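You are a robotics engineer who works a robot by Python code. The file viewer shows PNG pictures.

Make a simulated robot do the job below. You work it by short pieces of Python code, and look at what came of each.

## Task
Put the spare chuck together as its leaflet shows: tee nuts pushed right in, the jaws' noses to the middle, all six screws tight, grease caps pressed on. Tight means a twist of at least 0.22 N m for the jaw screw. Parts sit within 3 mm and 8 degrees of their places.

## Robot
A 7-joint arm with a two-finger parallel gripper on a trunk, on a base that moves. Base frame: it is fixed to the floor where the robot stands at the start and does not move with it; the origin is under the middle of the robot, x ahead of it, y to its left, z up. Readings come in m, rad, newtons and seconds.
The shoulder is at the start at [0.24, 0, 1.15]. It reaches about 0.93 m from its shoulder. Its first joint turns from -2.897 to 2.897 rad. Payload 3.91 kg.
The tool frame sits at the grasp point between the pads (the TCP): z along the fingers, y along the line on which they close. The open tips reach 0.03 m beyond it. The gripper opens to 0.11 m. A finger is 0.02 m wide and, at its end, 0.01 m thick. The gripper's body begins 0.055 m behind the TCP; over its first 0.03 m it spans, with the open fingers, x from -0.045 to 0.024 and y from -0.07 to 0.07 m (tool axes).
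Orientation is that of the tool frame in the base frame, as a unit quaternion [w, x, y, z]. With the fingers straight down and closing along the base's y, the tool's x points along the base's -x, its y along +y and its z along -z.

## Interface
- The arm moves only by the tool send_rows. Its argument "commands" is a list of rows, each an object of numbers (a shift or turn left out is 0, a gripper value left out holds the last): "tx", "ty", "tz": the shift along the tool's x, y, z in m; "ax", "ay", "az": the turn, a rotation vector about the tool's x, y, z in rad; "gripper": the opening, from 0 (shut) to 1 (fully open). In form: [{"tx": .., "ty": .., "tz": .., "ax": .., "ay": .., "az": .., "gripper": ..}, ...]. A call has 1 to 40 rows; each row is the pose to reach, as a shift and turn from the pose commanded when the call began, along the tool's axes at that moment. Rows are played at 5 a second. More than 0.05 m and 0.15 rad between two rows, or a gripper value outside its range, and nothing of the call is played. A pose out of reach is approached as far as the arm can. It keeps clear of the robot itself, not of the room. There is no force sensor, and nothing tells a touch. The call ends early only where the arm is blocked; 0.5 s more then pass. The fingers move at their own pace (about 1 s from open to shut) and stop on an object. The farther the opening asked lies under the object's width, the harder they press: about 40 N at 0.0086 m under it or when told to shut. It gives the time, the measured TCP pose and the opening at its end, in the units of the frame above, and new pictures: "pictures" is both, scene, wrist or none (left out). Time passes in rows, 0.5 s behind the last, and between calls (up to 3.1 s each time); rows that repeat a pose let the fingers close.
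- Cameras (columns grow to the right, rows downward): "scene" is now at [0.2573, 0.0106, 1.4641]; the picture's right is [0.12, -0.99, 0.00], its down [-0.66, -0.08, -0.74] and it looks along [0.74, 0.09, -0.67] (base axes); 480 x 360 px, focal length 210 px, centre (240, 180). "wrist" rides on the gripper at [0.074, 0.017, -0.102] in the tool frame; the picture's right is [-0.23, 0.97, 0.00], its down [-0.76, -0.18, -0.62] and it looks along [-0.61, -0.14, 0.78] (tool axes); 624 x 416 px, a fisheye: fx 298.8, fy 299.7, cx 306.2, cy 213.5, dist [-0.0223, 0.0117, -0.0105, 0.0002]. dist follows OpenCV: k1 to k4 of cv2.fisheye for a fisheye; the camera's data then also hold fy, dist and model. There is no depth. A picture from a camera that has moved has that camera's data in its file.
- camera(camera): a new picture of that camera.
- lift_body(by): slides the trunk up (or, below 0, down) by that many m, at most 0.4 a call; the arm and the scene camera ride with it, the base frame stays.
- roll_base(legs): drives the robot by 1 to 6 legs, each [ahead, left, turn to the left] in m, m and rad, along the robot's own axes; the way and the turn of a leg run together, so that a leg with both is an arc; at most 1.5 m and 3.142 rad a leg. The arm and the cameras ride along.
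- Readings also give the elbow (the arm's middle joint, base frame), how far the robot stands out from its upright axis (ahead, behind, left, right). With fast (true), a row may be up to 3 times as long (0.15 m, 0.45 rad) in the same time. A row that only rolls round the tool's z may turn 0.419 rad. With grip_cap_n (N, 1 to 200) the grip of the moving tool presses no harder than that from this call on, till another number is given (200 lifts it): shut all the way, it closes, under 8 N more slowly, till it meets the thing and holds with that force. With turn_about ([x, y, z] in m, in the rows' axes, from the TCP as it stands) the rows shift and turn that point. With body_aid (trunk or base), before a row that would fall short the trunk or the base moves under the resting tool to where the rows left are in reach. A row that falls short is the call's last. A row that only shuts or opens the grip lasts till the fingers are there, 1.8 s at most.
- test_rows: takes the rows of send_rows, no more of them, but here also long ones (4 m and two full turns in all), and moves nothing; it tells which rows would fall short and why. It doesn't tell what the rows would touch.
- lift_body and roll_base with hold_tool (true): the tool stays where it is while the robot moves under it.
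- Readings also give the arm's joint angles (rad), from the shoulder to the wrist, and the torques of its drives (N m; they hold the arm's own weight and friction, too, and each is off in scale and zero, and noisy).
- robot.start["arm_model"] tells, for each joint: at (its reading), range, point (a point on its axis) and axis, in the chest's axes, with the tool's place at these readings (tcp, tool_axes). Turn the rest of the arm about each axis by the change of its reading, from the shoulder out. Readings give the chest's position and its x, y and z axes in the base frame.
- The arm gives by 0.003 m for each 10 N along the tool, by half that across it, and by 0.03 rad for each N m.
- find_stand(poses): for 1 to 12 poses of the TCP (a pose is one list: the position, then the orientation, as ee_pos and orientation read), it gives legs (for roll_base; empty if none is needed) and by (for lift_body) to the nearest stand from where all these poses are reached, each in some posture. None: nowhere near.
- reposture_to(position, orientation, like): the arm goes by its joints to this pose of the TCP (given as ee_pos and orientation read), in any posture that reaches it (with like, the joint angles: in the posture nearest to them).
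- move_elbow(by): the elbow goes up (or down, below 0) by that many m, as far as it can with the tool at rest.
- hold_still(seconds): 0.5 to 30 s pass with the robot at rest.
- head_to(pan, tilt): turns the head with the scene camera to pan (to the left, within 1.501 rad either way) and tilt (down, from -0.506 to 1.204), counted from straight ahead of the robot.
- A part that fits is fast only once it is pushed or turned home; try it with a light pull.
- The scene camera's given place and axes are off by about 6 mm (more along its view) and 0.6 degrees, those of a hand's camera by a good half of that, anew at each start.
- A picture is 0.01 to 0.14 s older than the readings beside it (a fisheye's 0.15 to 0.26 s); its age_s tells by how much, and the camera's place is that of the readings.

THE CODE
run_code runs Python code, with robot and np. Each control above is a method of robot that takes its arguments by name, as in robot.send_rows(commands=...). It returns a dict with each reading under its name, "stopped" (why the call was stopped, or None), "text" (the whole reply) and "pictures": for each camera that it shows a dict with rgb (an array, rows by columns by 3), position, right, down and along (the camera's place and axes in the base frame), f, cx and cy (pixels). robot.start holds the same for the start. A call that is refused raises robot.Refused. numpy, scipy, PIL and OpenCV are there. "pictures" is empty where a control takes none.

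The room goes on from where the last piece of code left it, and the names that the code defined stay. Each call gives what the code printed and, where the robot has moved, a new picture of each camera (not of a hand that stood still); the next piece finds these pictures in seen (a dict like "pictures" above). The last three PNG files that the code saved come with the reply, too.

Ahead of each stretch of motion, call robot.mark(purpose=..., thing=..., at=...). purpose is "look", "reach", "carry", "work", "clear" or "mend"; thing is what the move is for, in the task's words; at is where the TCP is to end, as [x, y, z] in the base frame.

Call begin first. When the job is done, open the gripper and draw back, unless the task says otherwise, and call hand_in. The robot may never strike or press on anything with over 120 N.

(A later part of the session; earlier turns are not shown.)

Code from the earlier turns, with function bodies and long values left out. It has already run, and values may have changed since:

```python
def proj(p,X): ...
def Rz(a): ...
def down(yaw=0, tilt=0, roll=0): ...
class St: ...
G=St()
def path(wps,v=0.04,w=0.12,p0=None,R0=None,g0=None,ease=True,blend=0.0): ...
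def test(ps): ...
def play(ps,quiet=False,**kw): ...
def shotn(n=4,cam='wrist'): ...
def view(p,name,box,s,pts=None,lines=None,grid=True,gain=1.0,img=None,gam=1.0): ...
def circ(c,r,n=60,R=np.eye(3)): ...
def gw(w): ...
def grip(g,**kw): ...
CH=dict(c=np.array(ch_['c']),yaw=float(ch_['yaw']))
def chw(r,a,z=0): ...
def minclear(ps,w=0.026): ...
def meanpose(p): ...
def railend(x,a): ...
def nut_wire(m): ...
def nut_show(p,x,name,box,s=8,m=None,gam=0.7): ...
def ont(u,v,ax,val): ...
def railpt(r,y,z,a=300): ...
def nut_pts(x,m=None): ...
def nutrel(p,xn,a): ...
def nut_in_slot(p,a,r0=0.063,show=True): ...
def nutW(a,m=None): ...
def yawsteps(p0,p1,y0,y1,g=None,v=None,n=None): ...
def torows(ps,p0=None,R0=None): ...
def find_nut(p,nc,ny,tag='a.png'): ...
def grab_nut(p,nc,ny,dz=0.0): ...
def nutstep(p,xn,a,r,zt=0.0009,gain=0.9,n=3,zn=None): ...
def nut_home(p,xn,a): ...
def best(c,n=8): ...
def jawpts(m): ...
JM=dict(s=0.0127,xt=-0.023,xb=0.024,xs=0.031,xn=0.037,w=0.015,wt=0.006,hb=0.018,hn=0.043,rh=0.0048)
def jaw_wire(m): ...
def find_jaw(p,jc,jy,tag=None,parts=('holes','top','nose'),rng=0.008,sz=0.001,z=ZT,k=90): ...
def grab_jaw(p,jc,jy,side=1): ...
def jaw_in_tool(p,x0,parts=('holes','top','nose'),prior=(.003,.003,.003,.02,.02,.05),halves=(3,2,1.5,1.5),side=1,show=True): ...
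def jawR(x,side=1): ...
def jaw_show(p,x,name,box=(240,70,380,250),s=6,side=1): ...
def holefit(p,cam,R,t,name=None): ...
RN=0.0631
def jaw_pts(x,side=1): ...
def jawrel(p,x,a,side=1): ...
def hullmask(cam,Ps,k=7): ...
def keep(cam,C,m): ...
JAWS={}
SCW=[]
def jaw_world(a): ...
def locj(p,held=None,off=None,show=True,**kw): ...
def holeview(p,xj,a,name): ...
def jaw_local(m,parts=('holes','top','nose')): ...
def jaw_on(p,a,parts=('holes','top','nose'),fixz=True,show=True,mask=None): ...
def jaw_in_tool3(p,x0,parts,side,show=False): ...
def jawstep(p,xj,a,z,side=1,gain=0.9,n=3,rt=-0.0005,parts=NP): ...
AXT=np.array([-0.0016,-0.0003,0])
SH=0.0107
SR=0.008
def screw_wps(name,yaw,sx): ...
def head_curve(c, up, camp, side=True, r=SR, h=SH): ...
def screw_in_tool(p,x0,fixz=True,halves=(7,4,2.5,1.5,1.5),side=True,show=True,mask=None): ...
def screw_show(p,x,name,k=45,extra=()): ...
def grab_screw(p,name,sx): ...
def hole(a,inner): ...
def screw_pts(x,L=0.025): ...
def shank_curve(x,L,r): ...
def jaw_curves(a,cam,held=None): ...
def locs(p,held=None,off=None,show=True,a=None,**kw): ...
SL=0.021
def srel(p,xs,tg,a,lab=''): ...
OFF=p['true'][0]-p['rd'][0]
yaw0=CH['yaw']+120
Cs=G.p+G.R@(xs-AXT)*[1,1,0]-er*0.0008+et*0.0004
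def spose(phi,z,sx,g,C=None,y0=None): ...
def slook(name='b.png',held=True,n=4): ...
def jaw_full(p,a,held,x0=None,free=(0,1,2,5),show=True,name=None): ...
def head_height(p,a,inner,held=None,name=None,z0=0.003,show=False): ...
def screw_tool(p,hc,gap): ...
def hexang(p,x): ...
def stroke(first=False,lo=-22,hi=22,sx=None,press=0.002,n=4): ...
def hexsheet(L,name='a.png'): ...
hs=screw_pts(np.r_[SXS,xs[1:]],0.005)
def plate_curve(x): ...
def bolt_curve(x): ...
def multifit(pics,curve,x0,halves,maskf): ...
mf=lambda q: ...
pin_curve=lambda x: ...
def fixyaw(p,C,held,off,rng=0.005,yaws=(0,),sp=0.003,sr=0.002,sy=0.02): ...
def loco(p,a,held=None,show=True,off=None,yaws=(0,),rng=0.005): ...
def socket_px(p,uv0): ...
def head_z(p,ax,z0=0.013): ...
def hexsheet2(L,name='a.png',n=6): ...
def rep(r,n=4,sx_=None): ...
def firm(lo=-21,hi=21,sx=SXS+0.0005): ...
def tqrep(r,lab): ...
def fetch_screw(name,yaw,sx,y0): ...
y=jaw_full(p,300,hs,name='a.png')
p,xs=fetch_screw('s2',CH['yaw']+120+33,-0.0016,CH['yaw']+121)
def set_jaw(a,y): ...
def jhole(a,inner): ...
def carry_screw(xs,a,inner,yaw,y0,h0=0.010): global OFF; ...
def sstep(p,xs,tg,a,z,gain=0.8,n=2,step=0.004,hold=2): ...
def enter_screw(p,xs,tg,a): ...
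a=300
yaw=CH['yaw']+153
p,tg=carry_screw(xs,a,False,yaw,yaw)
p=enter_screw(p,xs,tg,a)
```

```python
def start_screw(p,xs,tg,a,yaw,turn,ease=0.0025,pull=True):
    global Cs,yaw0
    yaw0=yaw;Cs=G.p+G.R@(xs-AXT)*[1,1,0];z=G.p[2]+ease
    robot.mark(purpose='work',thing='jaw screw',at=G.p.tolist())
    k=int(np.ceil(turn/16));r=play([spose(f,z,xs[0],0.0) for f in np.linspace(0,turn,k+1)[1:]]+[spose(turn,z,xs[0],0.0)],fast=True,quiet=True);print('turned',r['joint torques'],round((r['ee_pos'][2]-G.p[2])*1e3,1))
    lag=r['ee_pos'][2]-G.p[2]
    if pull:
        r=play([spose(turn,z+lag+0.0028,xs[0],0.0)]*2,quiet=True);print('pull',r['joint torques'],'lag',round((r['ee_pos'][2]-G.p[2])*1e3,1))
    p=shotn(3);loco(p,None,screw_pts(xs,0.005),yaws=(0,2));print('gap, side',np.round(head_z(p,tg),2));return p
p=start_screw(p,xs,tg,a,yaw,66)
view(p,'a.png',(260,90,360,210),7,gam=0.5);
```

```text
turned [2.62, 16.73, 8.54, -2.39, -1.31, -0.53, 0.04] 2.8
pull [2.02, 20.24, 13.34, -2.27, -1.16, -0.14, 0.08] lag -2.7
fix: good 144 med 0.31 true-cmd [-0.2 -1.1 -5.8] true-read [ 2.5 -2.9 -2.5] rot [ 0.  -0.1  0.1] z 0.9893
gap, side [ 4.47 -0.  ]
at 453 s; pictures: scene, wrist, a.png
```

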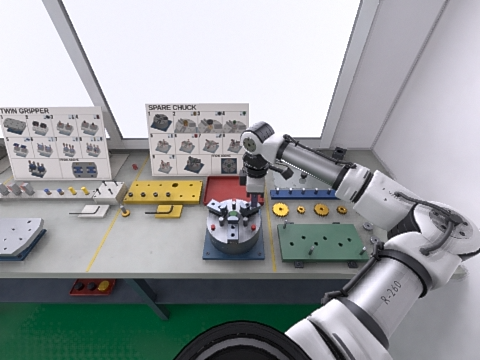

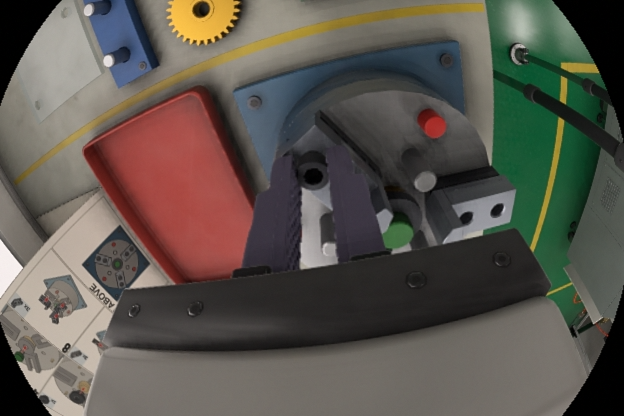

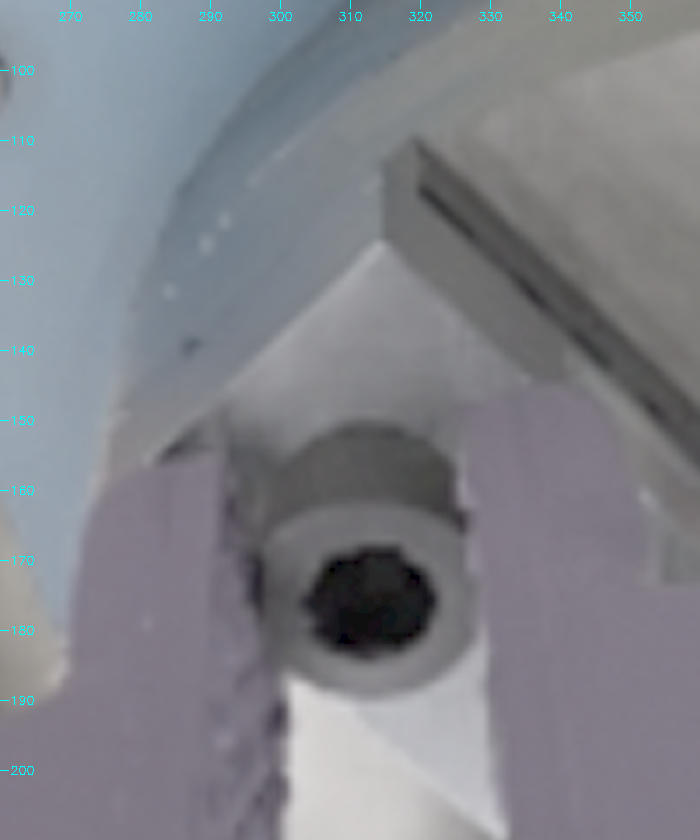

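```python
def add_screw(a,inner,gap):
    c=jhole(a,inner);SCW.append(np.vstack([circ(c,SR,20),circ(c+[0,0,SH+gap],SR,20)]))
add_screw(300,False,0.0035)
robot.mark(purpose='clear',thing='jaw screw',at=[G.p[0],G.p[1],1.018])
play([(G.p-[0,0,0.002],G.R,gw(0.023))],quiet=True);grip(gw(0.023),quiet=True)
p,xs=fetch_screw('s3',200,-0.0016,yaw-66)
a=60;yaw=236
p,tg=carry_screw(xs,a,False,yaw,200);print(G.last['joint angles'])
view(p,'a.png',(180,40,500,270),4,pts=proj(p,p['C'][0]),gam=0.7);
```

```text
every row is in reach
efit n 41 / 42 med px 0.32 x [-6.39  1.31 47.71]
expected [-0.7884  0.5867 47.711 ]
t 460.3 hand [0.7135 0.3373 0.9034] hand-cmd mm [-2.   0.8 -1.7] read-cmd [-0.  -0.9 -0.3] rot deg [-0.1  -0.1  -0.07] w 0.0145 stop None
  q [0.159, 1.457, -1.567, 1.222, 1.459, -1.536, -2.234] tq [0.54, 23.13, 10.13, 0.44, -0.2, -0.01, 0.05] chest z 1.1661
efit n 15 / 42 med px 0.21 x [-1.56 -1.06 24.97]
efit n 16 / 42 med px 0.22 x [-0.75 -0.7  23.35]
every row is in reach
fix: good 154 med 0.3 true-cmd [ 1.   0.8 -2.1] true-read [ 2.3  2.3 -0.9] rot [ 0.06 -0.2   0.02] z 1.0168
efit n 16 / 42 med px 0.21 x [-1.52 -0.85 24.97]
 tip-hole (r,y,z) mm [-0.11 -0.    7.93]
[0.778, 1.545, -1.408, 1.946, 1.607, -1.728, -2.754]
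at 464 s; pictures: scene, wrist, b.png, a.png
```

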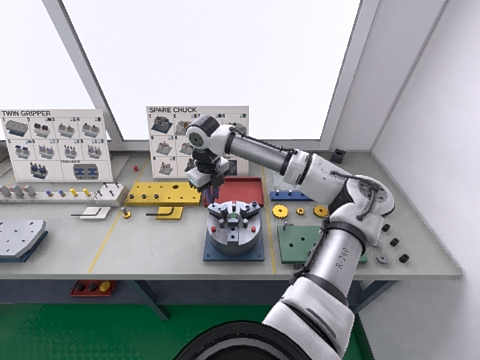

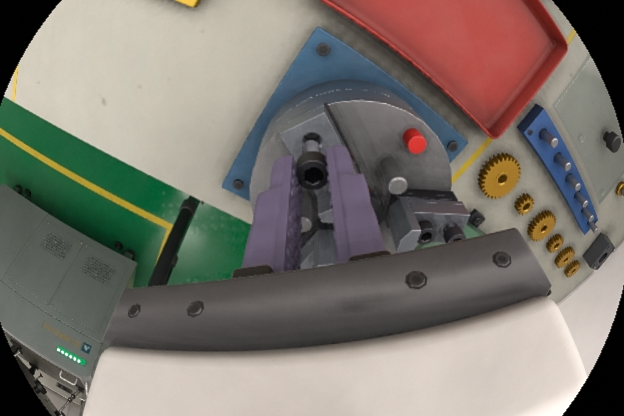

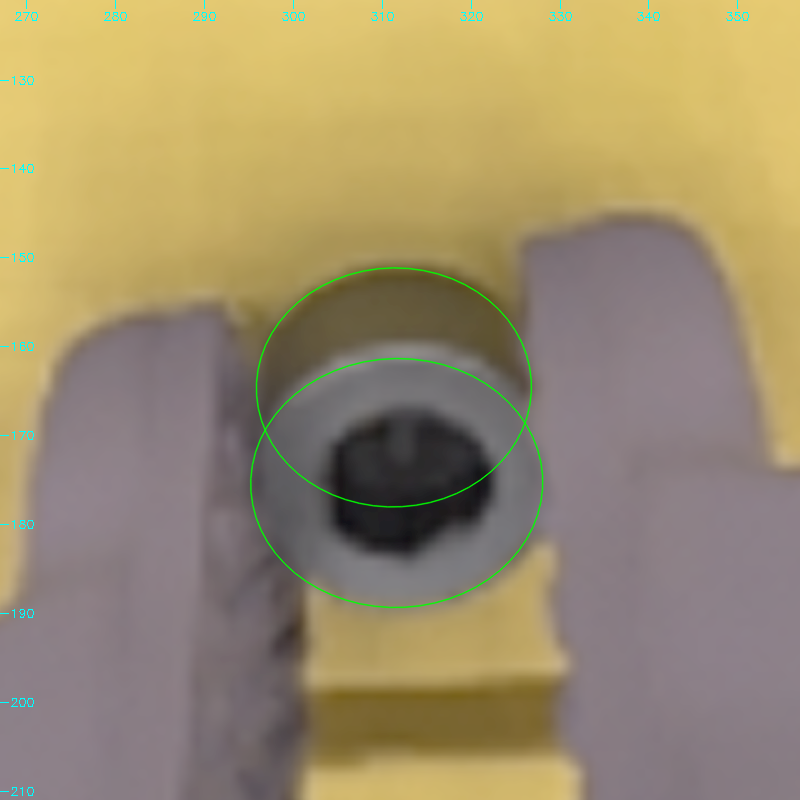

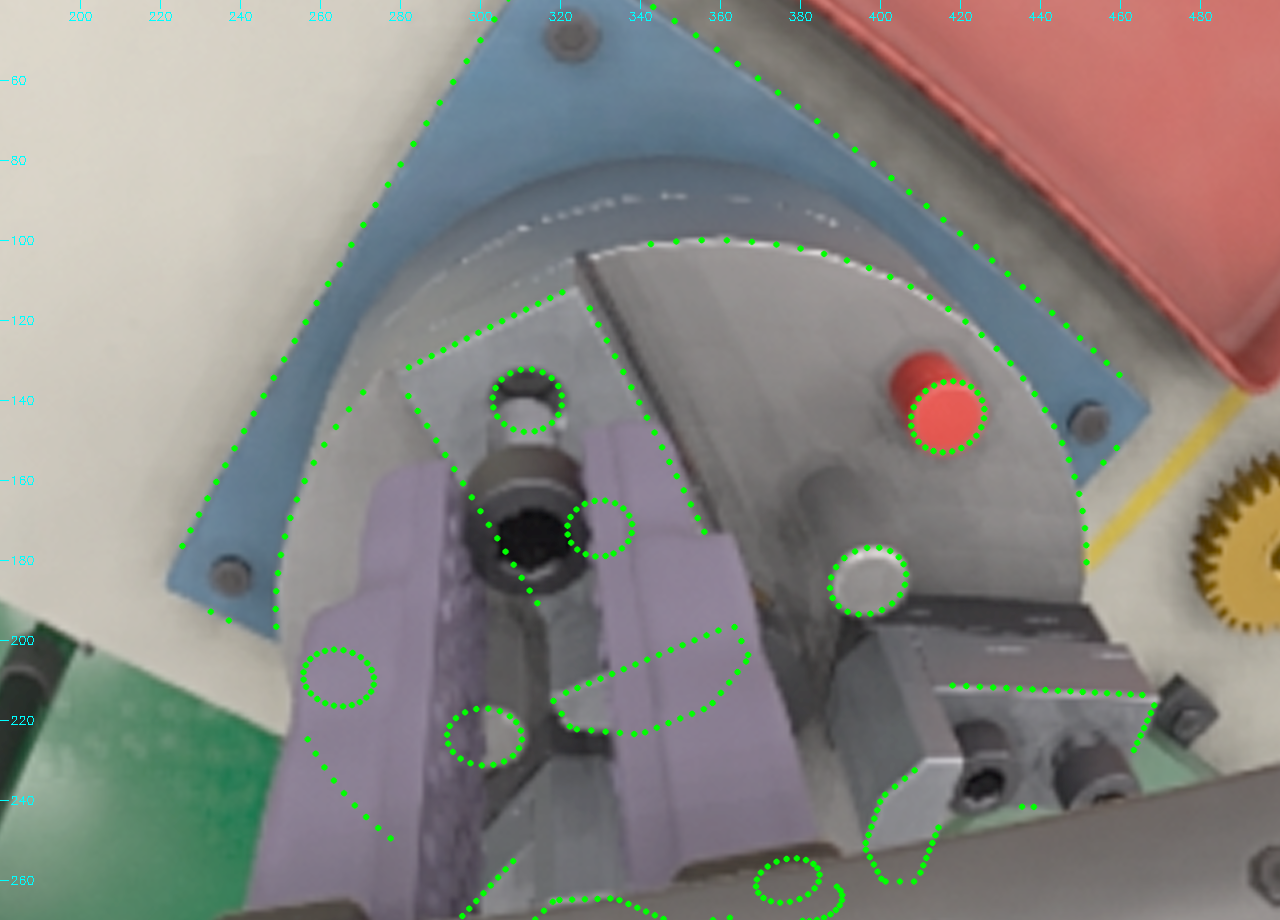

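```python
import inspect
print(p.keys(),p['e'])
view(p,'a.png',(0,0,624,416),2,gam=0.7)
s=robot.camera(camera='scene')['pictures']['scene']
view(s,'b.png',(0,0,480,360),2.5)
print(G.last['text'])
```

```text
dict_keys(['position', 'right', 'down', 'along', 'f', 'cx', 'cy', 'fy', 'dist', 'model', 'age_s', 'rgb', 'rd', 'cmd', 'ee', 'R', 'read', 'w', 'cam', 'id', 'C', 'sp', 'score', 'dv', 'med', 'true', 'dyaw', 'e']) [-0.0001 -0.      0.0079]
time: 463.6
ee_pos: [0.6428, 0.1287, 1.0192]
orientation: [-0.002, 0.884, 0.468, 0.001]
grip_width: 0.0145
joint angles: [0.778, 1.545, -1.408, 1.946, 1.607, -1.728, -2.754]
joint torques: [-0.04, 17.17, 10.66, -0.62, -0.24, 0.05, 0.07]
elbow: [0.5303, -0.2132, 1.165]
joints allow a turn about the tool's z of: [5.76, -0.175]
trunk travel left (down, up): [-0.682, 0.001]
robot x, y, heading: [-0.0216, -0.0865, 0.188]
stands out: [0.783, 0.34, 0.34, 0.34]
chest position: [0.1167, -0.0598, 1.1701]
chest axes: [[0.9819, 0.1891, 0.0], [-0.1891, 0.9819, 0.0], [0.0, 0.0, 1.0]]
head pan, tilt: [0.0, 0.757]
at 464 s; pictures: a.png, b.png
```

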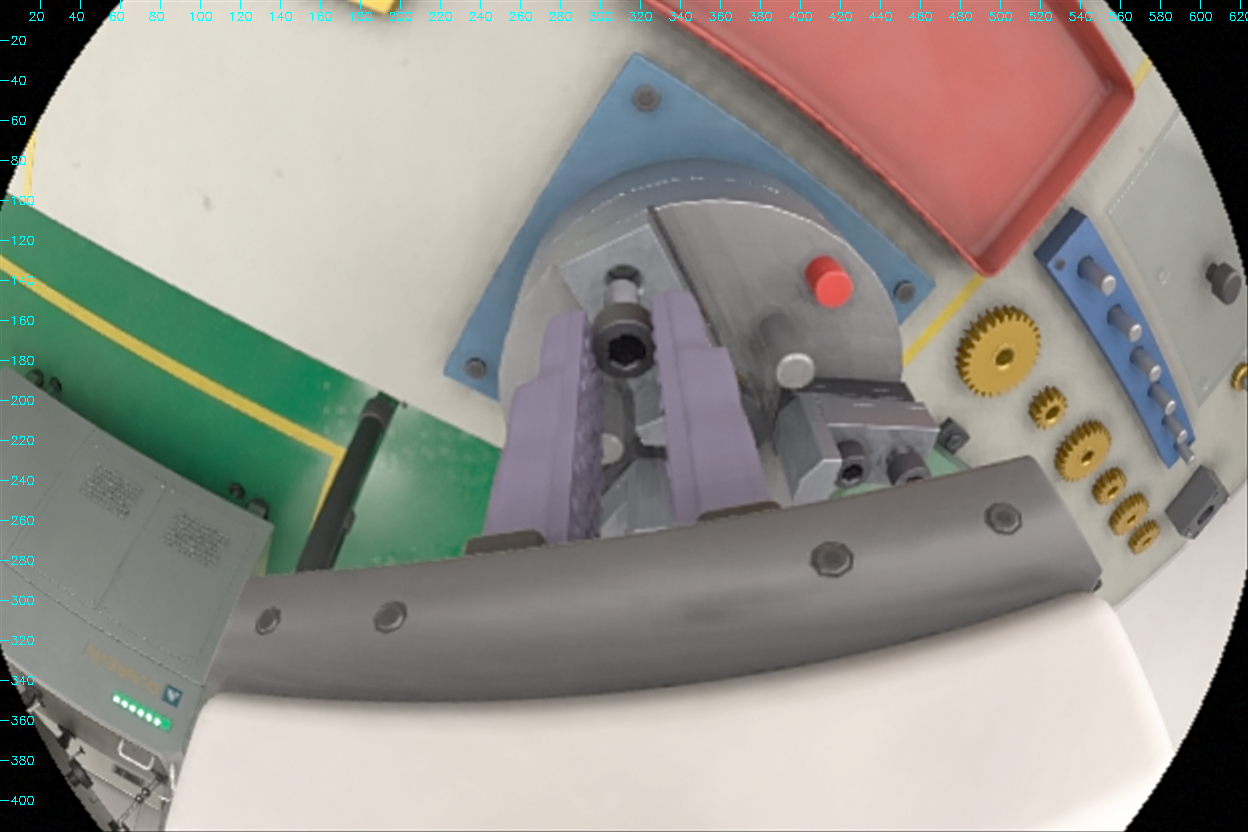

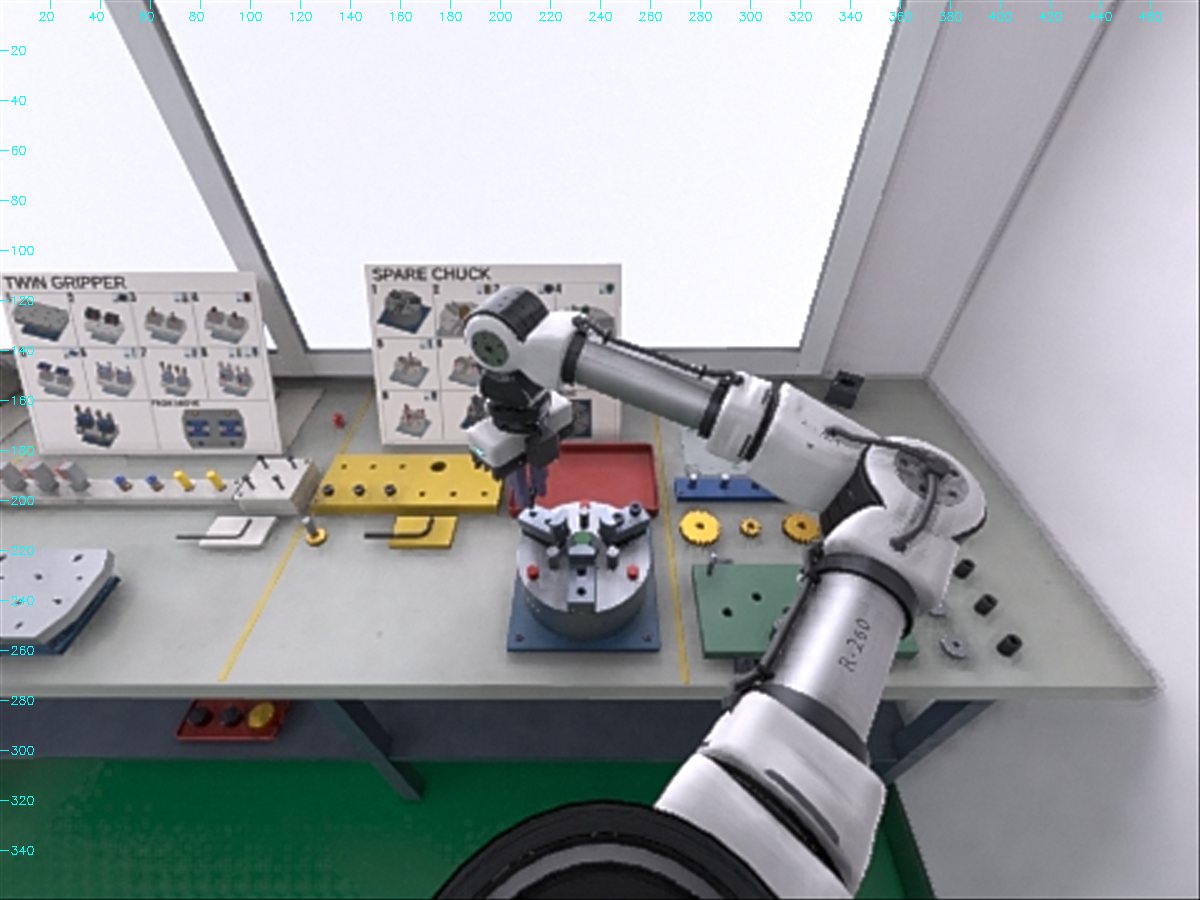

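```python
p=enter_screw(p,xs,tg,a)
print(p.get('in'),G.p,G.last['ee_pos'])
screw_show(p,xs,'a.png')
```

```text
want 2.0 lag [ 2.2 -2.1 -2.2] read lag z -0.2 tq [0.63, 17.74, 10.49, -0.45, -0.19, 0.0, 0.05] None score 141  tip-hole (r,y,z) mm [ 1.1  -1.41  1.81]
want 0.6 lag [ 2.4 -2.5 -2. ] read lag z 1.4 tq [0.59, 17.72, 10.65, -0.51, -0.21, -0.01, 0.09] None score 134  tip-hole (r,y,z) mm [ 0.43 -0.64  0.91]
want -5.0 lag [ 1.4 -1.3 -1.9] read lag z 1.7 tq [-0.26, 17.34, 10.5, -0.66, -0.16, 0.21, 0.06] None score 139  tip-hole (r,y,z) mm [-0.84  0.97 -4.92]
want -15.0 lag [ 1.3 -2.3  0. ] read lag z 0.8 tq [0.11, 17.4, 10.49, -0.44, -0.2, 0.04, 0.04] None score 124  tip-hole (r,y,z) mm [ -0.52  -0.53 -13.12]
want -20.5 lag [ 1.  -2.4  2.4] read lag z 6.7 tq [1.1, 15.27, 7.93, 0.15, -0.2, 0.1, 0.07] None score 112  tip-hole (r,y,z) mm [ -0.52  -0.39 -18.15]
True [0.6421 0.13   0.9884] [0.6407, 0.1295, 0.9951]
at 468 s; pictures: scene, wrist, a.png
```

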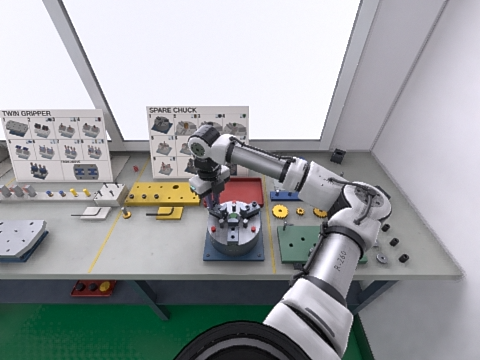

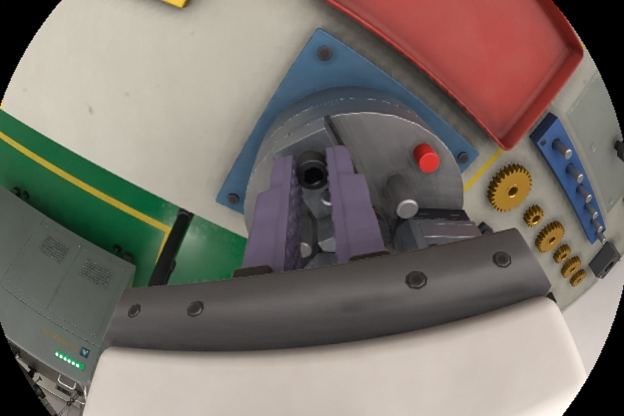

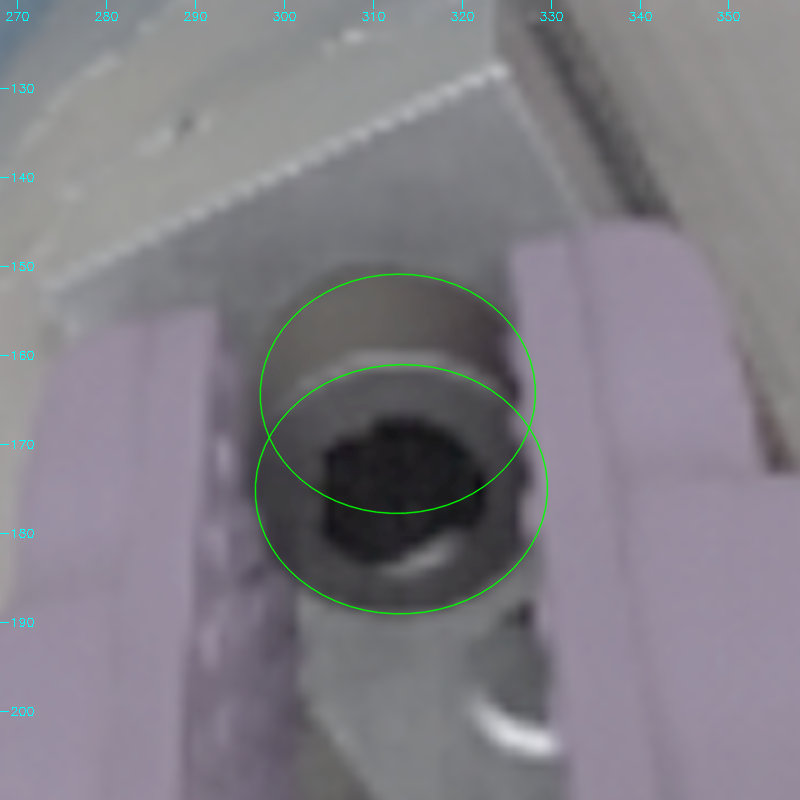

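```python
yaw0=yaw;Cs=G.p+G.R@(xs-AXT)*[1,1,0];SXS=xs[0];z0=G.p[2]
def rollrows(f0,f1,za,zb_,g,step=23.0):
    k=int(np.ceil(abs(f1-f0)/step));return [spose(f0+(f1-f0)*(i+1)/k,za+(zb_-za)*(i+1)/k,SXS,g) for i in range(k)]
ps=rollrows(0,320,z0+0.0015,z0+0.003,0.0)
r=test(ps) if False else robot.test_rows(commands=torows(ps));print(r['text'])
print(min(minclear(ps,0.016)))
robot.mark(purpose='work',thing='jaw screw',at=G.p.tolist())
r=play(ps+[ps[-1]]*2,fast=True,quiet=True);print(r['time'],r['joint angles'],r['joint torques'],'lag',np.round((r['ee_pos']-G.p)*1e3,1),r['stopped'])
p=shotn(3);loco(p,None,screw_pts(xs,0.005),yaws=(0,2));print('gap, side',np.round(head_z(p,tg),2))
x=screw_in_tool(p,xs);screw_show(p,x,'a.png')
```

```text
every row is in reach
(244, 'cam')
471.2 [0.778, 1.511, -1.438, 1.955, 1.56, -1.716, 2.829] [1.26, 17.5, 11.38, -0.48, -0.18, -0.04, 0.05] lag [-1.4 -0.6 -0.3] None
fix: good 110 med 0.3 true-cmd [ 2.6  0.7 -2.1] true-read [ 3.2 -0.3 -0.8] rot [ 0.03 -0.1   0.47] z 0.9893
gap, side [2.02 1.11]
efit n 17 / 42 med px 0.27 x [-1.56 -1.03 24.97]
at 471 s; pictures: scene, wrist, a.png
```

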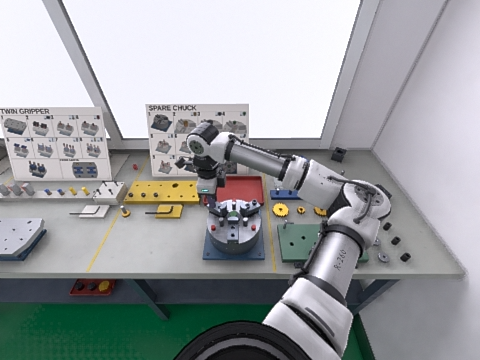

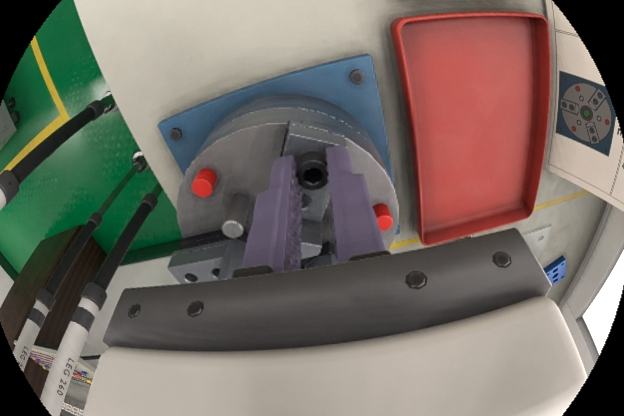

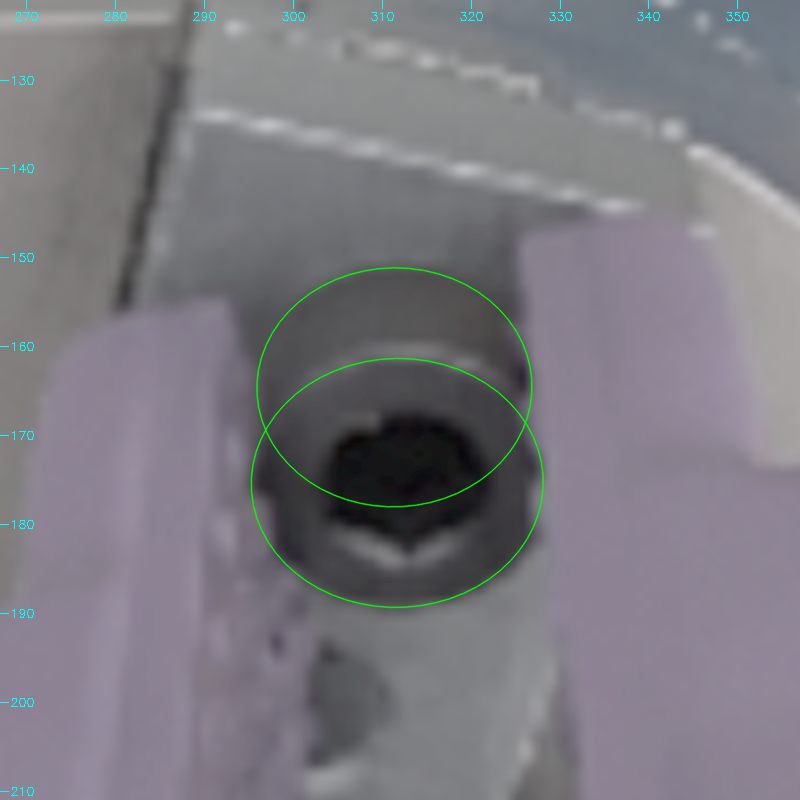

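```python
OPEN=gw(0.023)
def reroll(z,turn=320,f0=0,back=320,hold=1):
    r=play([(G.p,G.R,OPEN)]+rollrows(back,f0,G.p[2],z,OPEN)+[spose(f0,z,SXS,OPEN),spose(f0,z,SXS,0.0)]+rollrows(f0,f0+turn,z,z,0.0)+[spose(f0+turn,z,SXS,0.0)]*hold,fast=True,quiet=True)
    print(r['time'],'w',r['grip_width'],'q7',r['joint angles'][6],r['joint torques'],'lag',np.round((r['ee_pos']-G.p)*1e3,1),r['stopped']);return r
ps=[(G.p,G.R,OPEN)]+rollrows(320,0,G.p[2],G.p[2],OPEN)+[spose(0,G.p[2],SXS,OPEN),spose(0,G.p[2],SXS,0.0)]+rollrows(0,320,G.p[2],G.p[2],0.0)
print([round(r['az'],2) for r in torows(ps)])
print(G.p[2])
```

```text
[0.0, -0.4, -0.8, -1.2, -1.6, -1.99, -2.39, -2.79, -3.19, -3.59, -3.99, -4.39, -4.79, -5.19, -5.59, -5.59, -5.59, -5.19, -4.79, -4.39, -3.99, -3.59, -3.19, -2.79, -2.39, -1.99, -1.6, -1.2, -0.8, -0.4, 0.0]
0.9913726086274963
at 471 s; pictures: none, as the robot has not moved
```

```python
r=reroll(G.p[2],hold=2)
p=shotn(3);loco(p,None,screw_pts(xs,0.005),yaws=(0,2));print('gap, side',np.round(head_z(p,tg),2))
x=screw_in_tool(p,xs);screw_show(p,x,'a.png')
```

```text
478.6 w 0.0154 q7 2.833 [-0.67, 19.08, 12.59, 0.65, 0.3, 0.32, 0.01] lag [-1.1  0.2 -0.9] None
fix: good 113 med 0.3 true-cmd [ 2.2  1.1 -3.5] true-read [ 3.   1.5 -2.6] rot [-0.17 -0.07 -0.03] z 0.9879
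gap, side [-0.13  0.57]
efit n 19 / 42 med px 0.21 x [-1.32 -0.75 24.97]
at 479 s; pictures: scene, wrist, a.png
```

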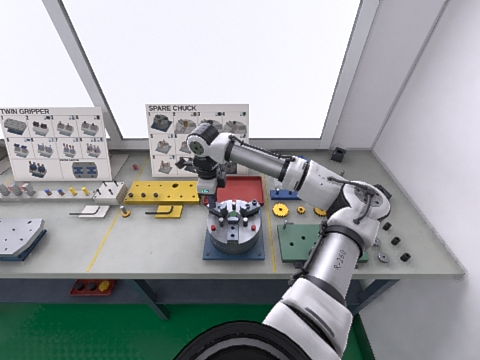

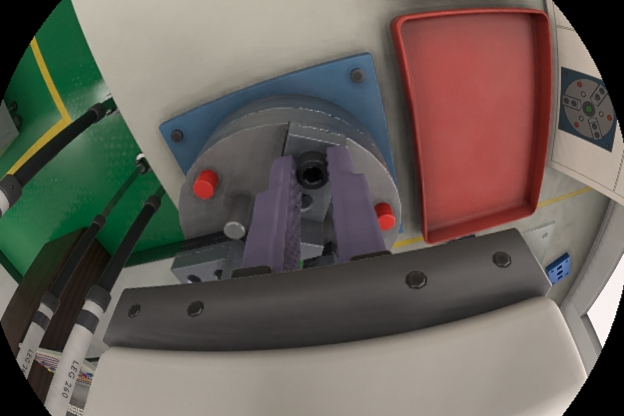

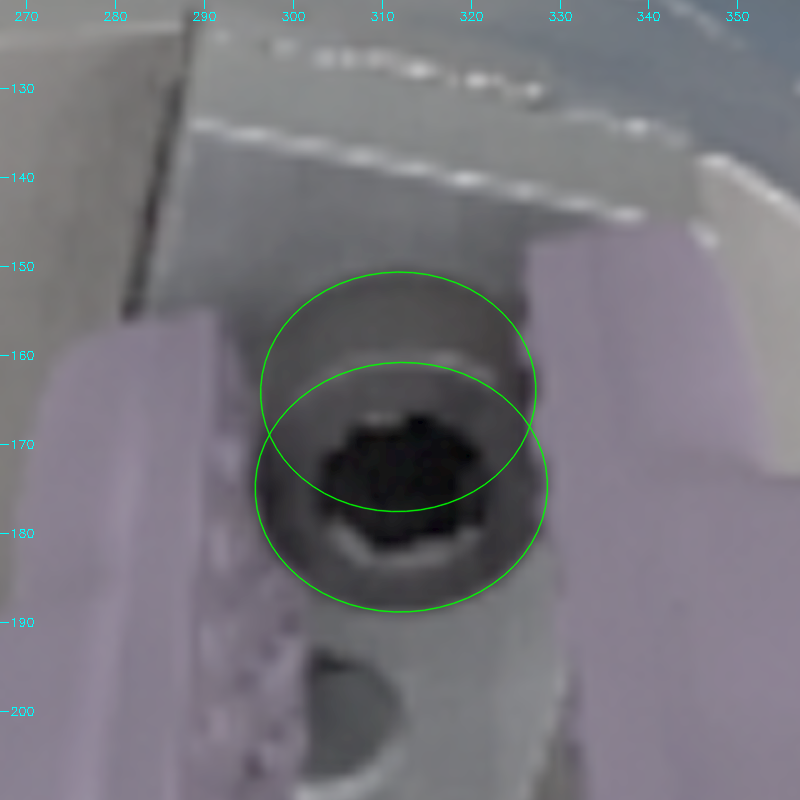

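```python
p=shotn(4);loco(p,60,screw_pts(xs,0.005),yaws=(0,2));print('gap, side',np.round(head_z(p,tg),2))
y=jaw_full(p,60,screw_pts(xs,0.005),name='a.png');print(y*1e3, JAWS[60], chw(RN,60,0.0124))
```

```text
fix: good 105 med 0.26 true-cmd [ 2.3  0.9 -3.3] true-read [ 3.   1.4 -2.5] rot [-0.1  -0.07 -0.09] z 0.988
gap, side [0.15 0.65]
efit n 17 / 102 med px 0.18 x [-0.84 -0.31 -1.46 12.25]
[-0.8391 -0.3141 -1.4583 12.2512] (array([0.6393, 0.118 , 0.9351]), 250.4876958428587) [0.6393 0.118  0.9351]
at 479 s; pictures: a.png
```

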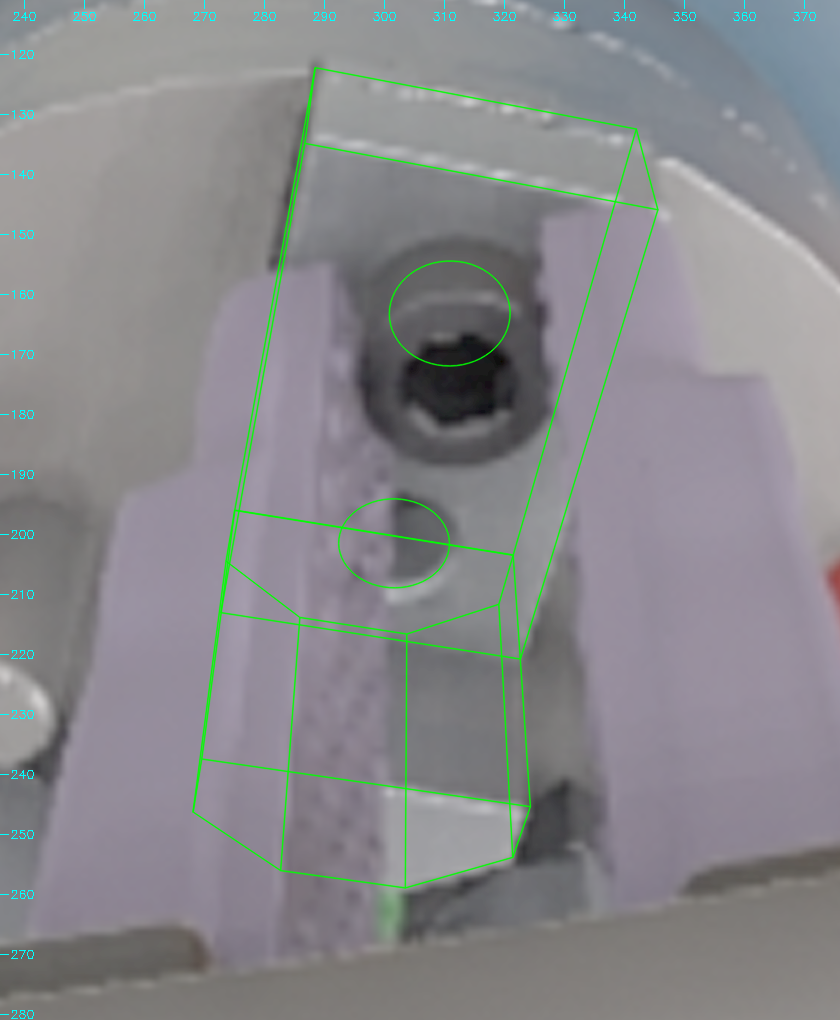

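```python
r=reroll(G.p[2]-0.0005,hold=0)
r=reroll(G.p[2]-0.0003,turn=300,hold=2)
p=shotn(4);loco(p,60,screw_pts(xs,0.005),yaws=(0,2));print('gap, side',np.round(head_z(p,tg),2))
y=jaw_full(p,60,screw_pts(xs,0.005),name='a.png');print(y*1e3)
```

```text
486.1 w 0.0147 q7 2.833 [-0.18, 18.04, 11.84, 0.14, -0.02, 0.22, 0.02] lag [-0.9  0.5 -0.9] None
493.7 w 0.0147 q7 2.489 [-1.46, 17.62, 11.53, 0.83, 0.65, 0.58, 0.05] lag [-2.2 -0.3 -1. ] None
fix: good 139 med 0.33 true-cmd [ 0.7  1.2 -3.3] true-read [ 2.6  2.2 -2.3] rot [ 0.14 -0.04  0.26] z 0.9873
gap, side [-2.09  0.02]
efit n 14 / 102 med px 0.15 x [0.58 0.61 1.19 6.2 ]
[0.5807 0.6118 1.1895 6.2004]
at 494 s; pictures: scene, wrist, a.png
```

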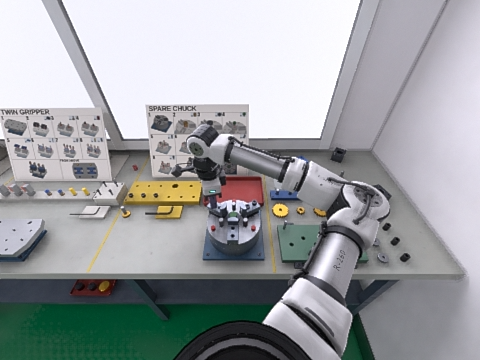

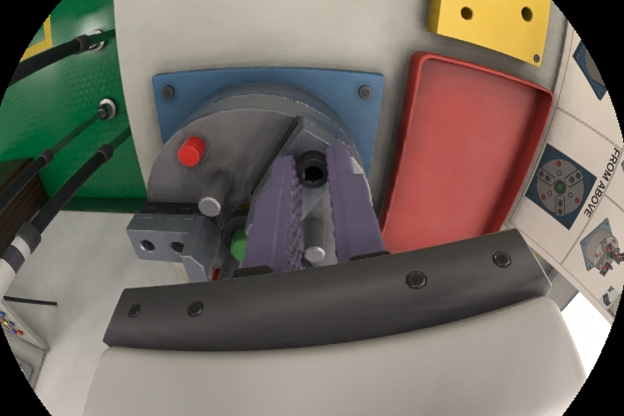

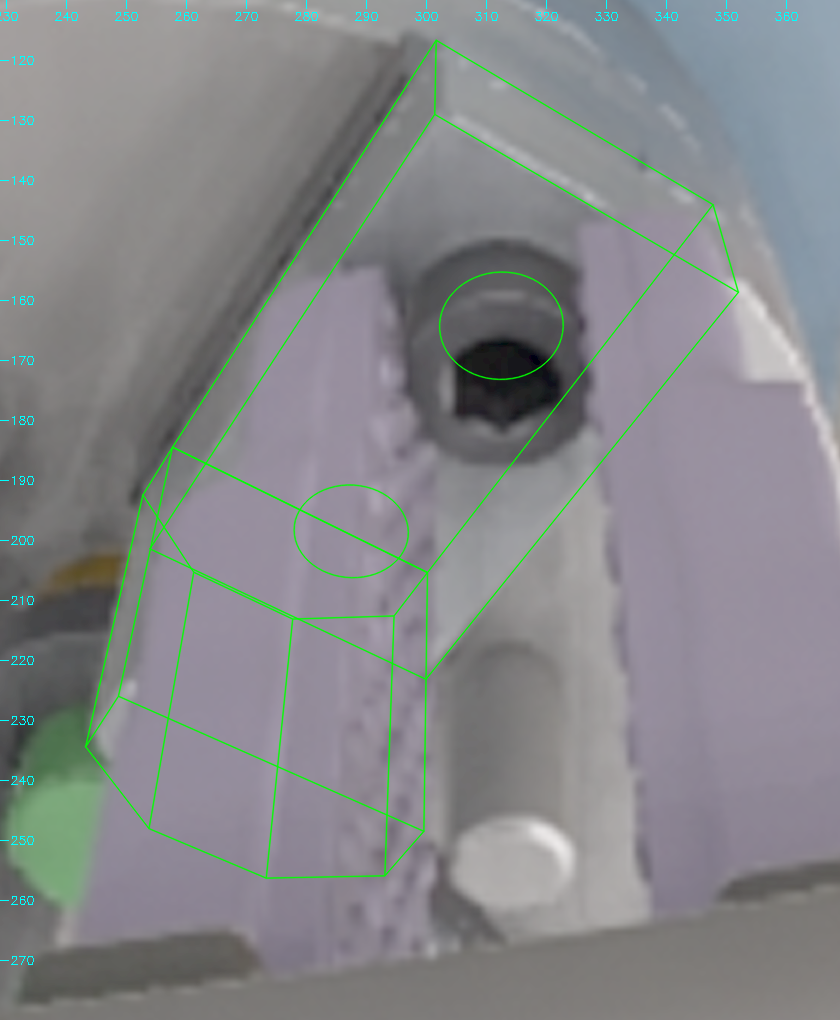

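```python
add_screw(60,False,0.0004)
robot.mark(purpose='clear',thing='jaw screw',at=(G.p+[0,0,0.03]).tolist())
grip(gw(0.023),quiet=True)
p,xs=fetch_screw('s4',45,0.0024,-64)
print(xs,G.last['grip_width'],G.last['joint angles'])
```

```text
every row is in reach
efit n 42 / 42 med px 0.21 x [ 3.93  0.01 48.12]
expected [ 4.1956  0.1928 48.1165]
t 501.5 hand [0.7131 0.3888 0.906 ] hand-cmd mm [ 1.1 -0.5  0.9] read-cmd [ 1.  -1.  -0.2] rot deg [ 0.06  0.32 -0.36] w 0.0156 stop None
  q [-0.002, 1.435, -1.51, 1.031, 1.426, -1.553, 0.442] tq [0.69, 24.27, 9.03, 0.74, -0.24, -0.04, 0.06] chest z 1.1693
efit n 20 / 42 med px 0.26 x [ 1.85 -0.43 26.27]
efit n 20 / 42 med px 0.11 x [ 2.82 -0.16 24.34]
[ 0.0019 -0.0003  0.0263] 0.0156 [-0.002, 1.435, -1.51, 1.031, 1.426, -1.553, 0.442]
at 502 s; pictures: scene, wrist, b.png
```

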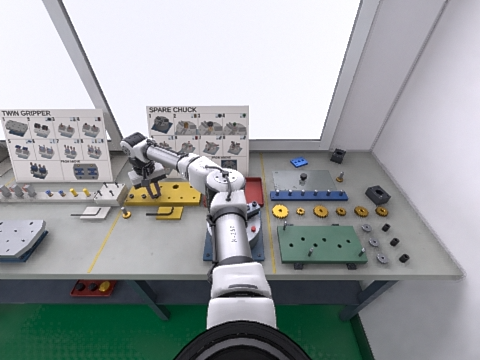

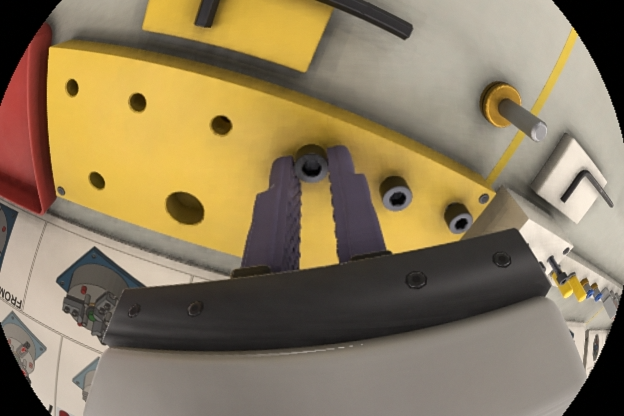

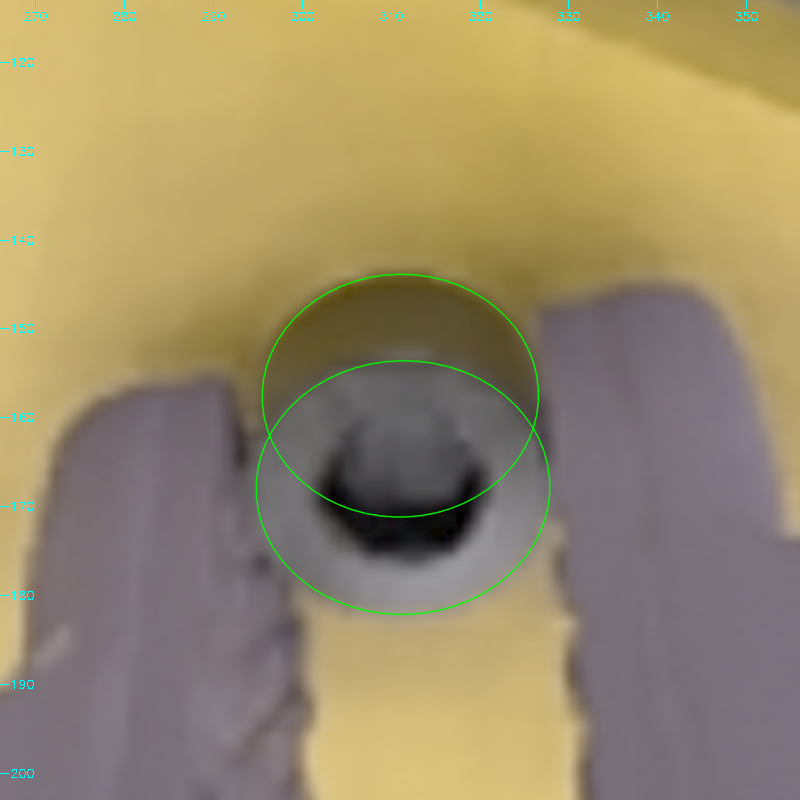

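```python
pk1=p
a=60;yaw=70.5+13;xs=np.array([0.0021,-0.0003,0.0256])
p,tg=carry_screw(xs,a,True,yaw,45)
screw_show(p,xs,'a.png',k=70)
```

```text
every row is in reach
fix: good 185 med 0.31 true-cmd [-0.4 -0.3 -2.1] true-read [ 1.  -2.5 -1.4] rot [ 0.1  -0.11 -0.03] z 1.0174
efit n 17 / 42 med px 0.18 x [-3.01 -2.   25.6 ]
 tip-hole (r,y,z) mm [0.9  0.42 7.92]
at 505 s; pictures: scene, wrist, a.png
```

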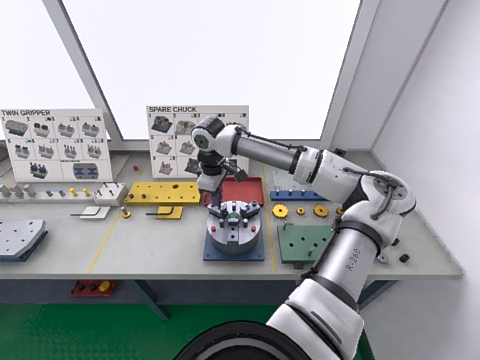

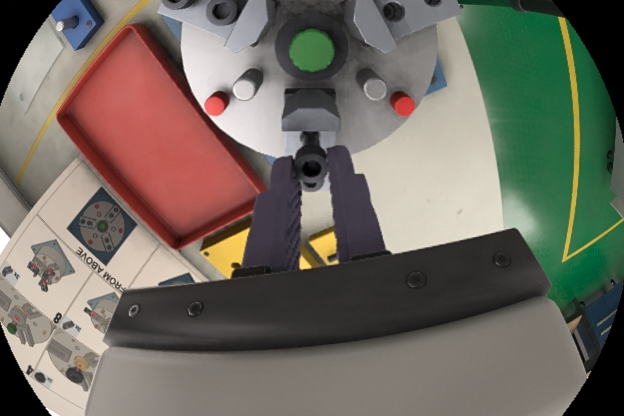

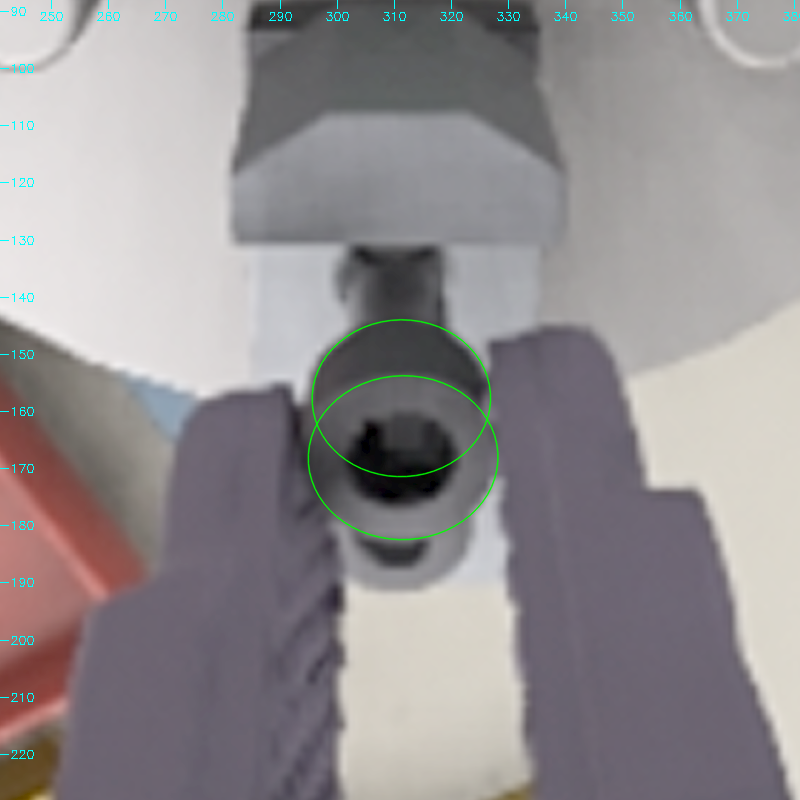

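```python
p=enter_screw(p,xs,tg,a)
print(p.get('in'),G.p,G.last['ee_pos'])
screw_show(p,xs,'a.png')
```

```text
want 2.0 lag [-2.3 -2.1 -0.8] read lag z -0.1 tq [0.14, 16.89, 10.27, -1.0, -0.28, 0.02, 0.07] None score 180  tip-hole (r,y,z) mm [-1.65 -2.35  3.3 ]
want 2.1 lag [-1.7 -1.4 -1.6] read lag z 0.2 tq [0.82, 16.92, 10.68, -1.05, -0.21, -0.03, 0.05] None score 174  tip-hole (r,y,z) mm [0.22 0.15 1.27]
want -5.0 lag [-1.1 -1.5 -1.7] read lag z 0.2 tq [1.02, 17.11, 10.39, -0.67, -0.15, -0.29, 0.08] None score 166  tip-hole (r,y,z) mm [ 0.71 -0.01 -5.1 ]
want -15.0 lag [-1.6 -0.6 -0.8] read lag z 1.4 tq [0.98, 16.45, 10.15, -0.67, -0.32, -0.01, 0.12] None score 166  tip-hole (r,y,z) mm [ -0.19   0.8  -14.04]
want -20.5 lag [-2.4  0.   3.5] read lag z 5.0 tq [0.23, 13.24, 4.49, -0.63, -0.23, 0.0, 0.06] None score 169  tip-hole (r,y,z) mm [ -0.64   0.84 -16.19]
True [0.6345 0.1102 0.9898] [0.6323, 0.1096, 0.9948]
at 509 s; pictures: scene, wrist, a.png
```

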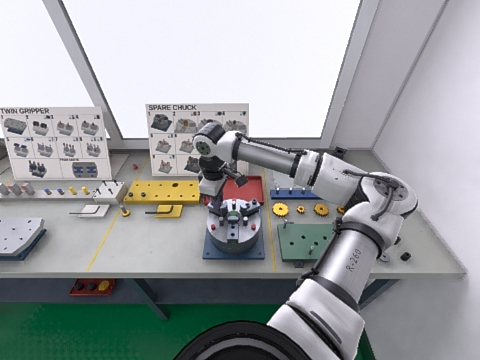

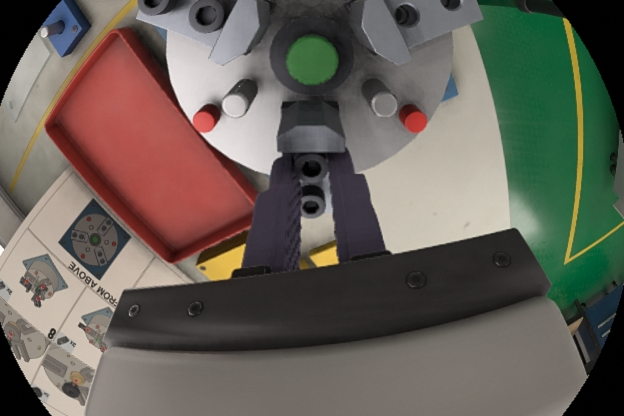

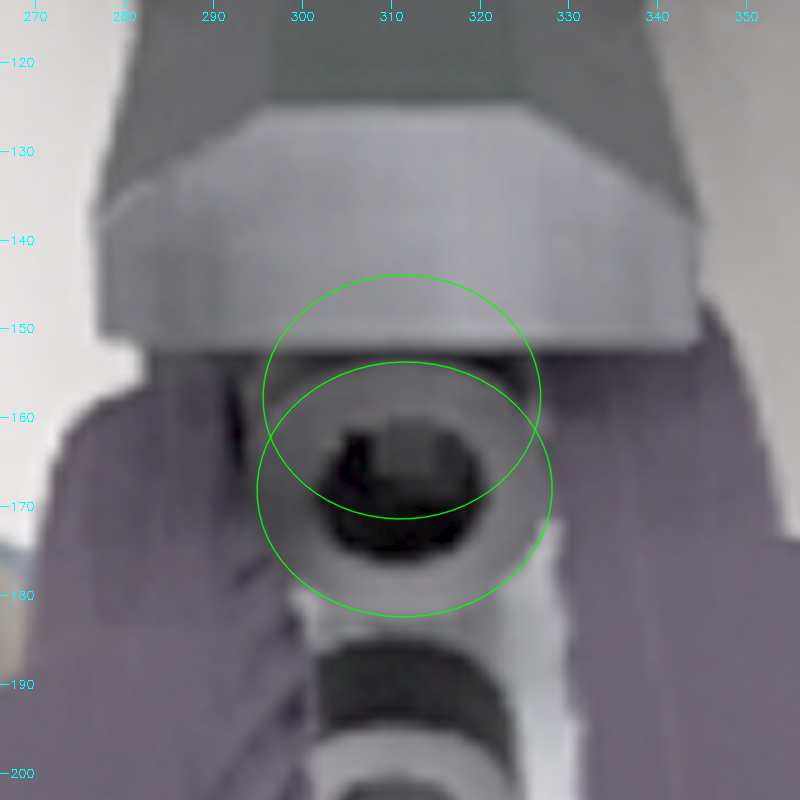

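```python
p=start_screw(p,xs,tg,a,yaw,30,ease=0.002)
screw_show(p,xs,'a.png')
```

```text
turned [1.37, 14.82, 7.5, -0.17, 0.02, -0.48, 0.1] 2.2
pull [0.37, 18.2, 11.5, -0.95, -0.21, -0.2, 0.08] lag -2.5
fix: good 156 med 0.39 true-cmd [-0.1 -0.5 -5.3] true-read [ 0.6 -1.6 -2.1] rot [-0.1  -0.25 -0.2 ] z 0.9915
gap, side [5.31 0.43]
at 511 s; pictures: scene, wrist, a.png
```

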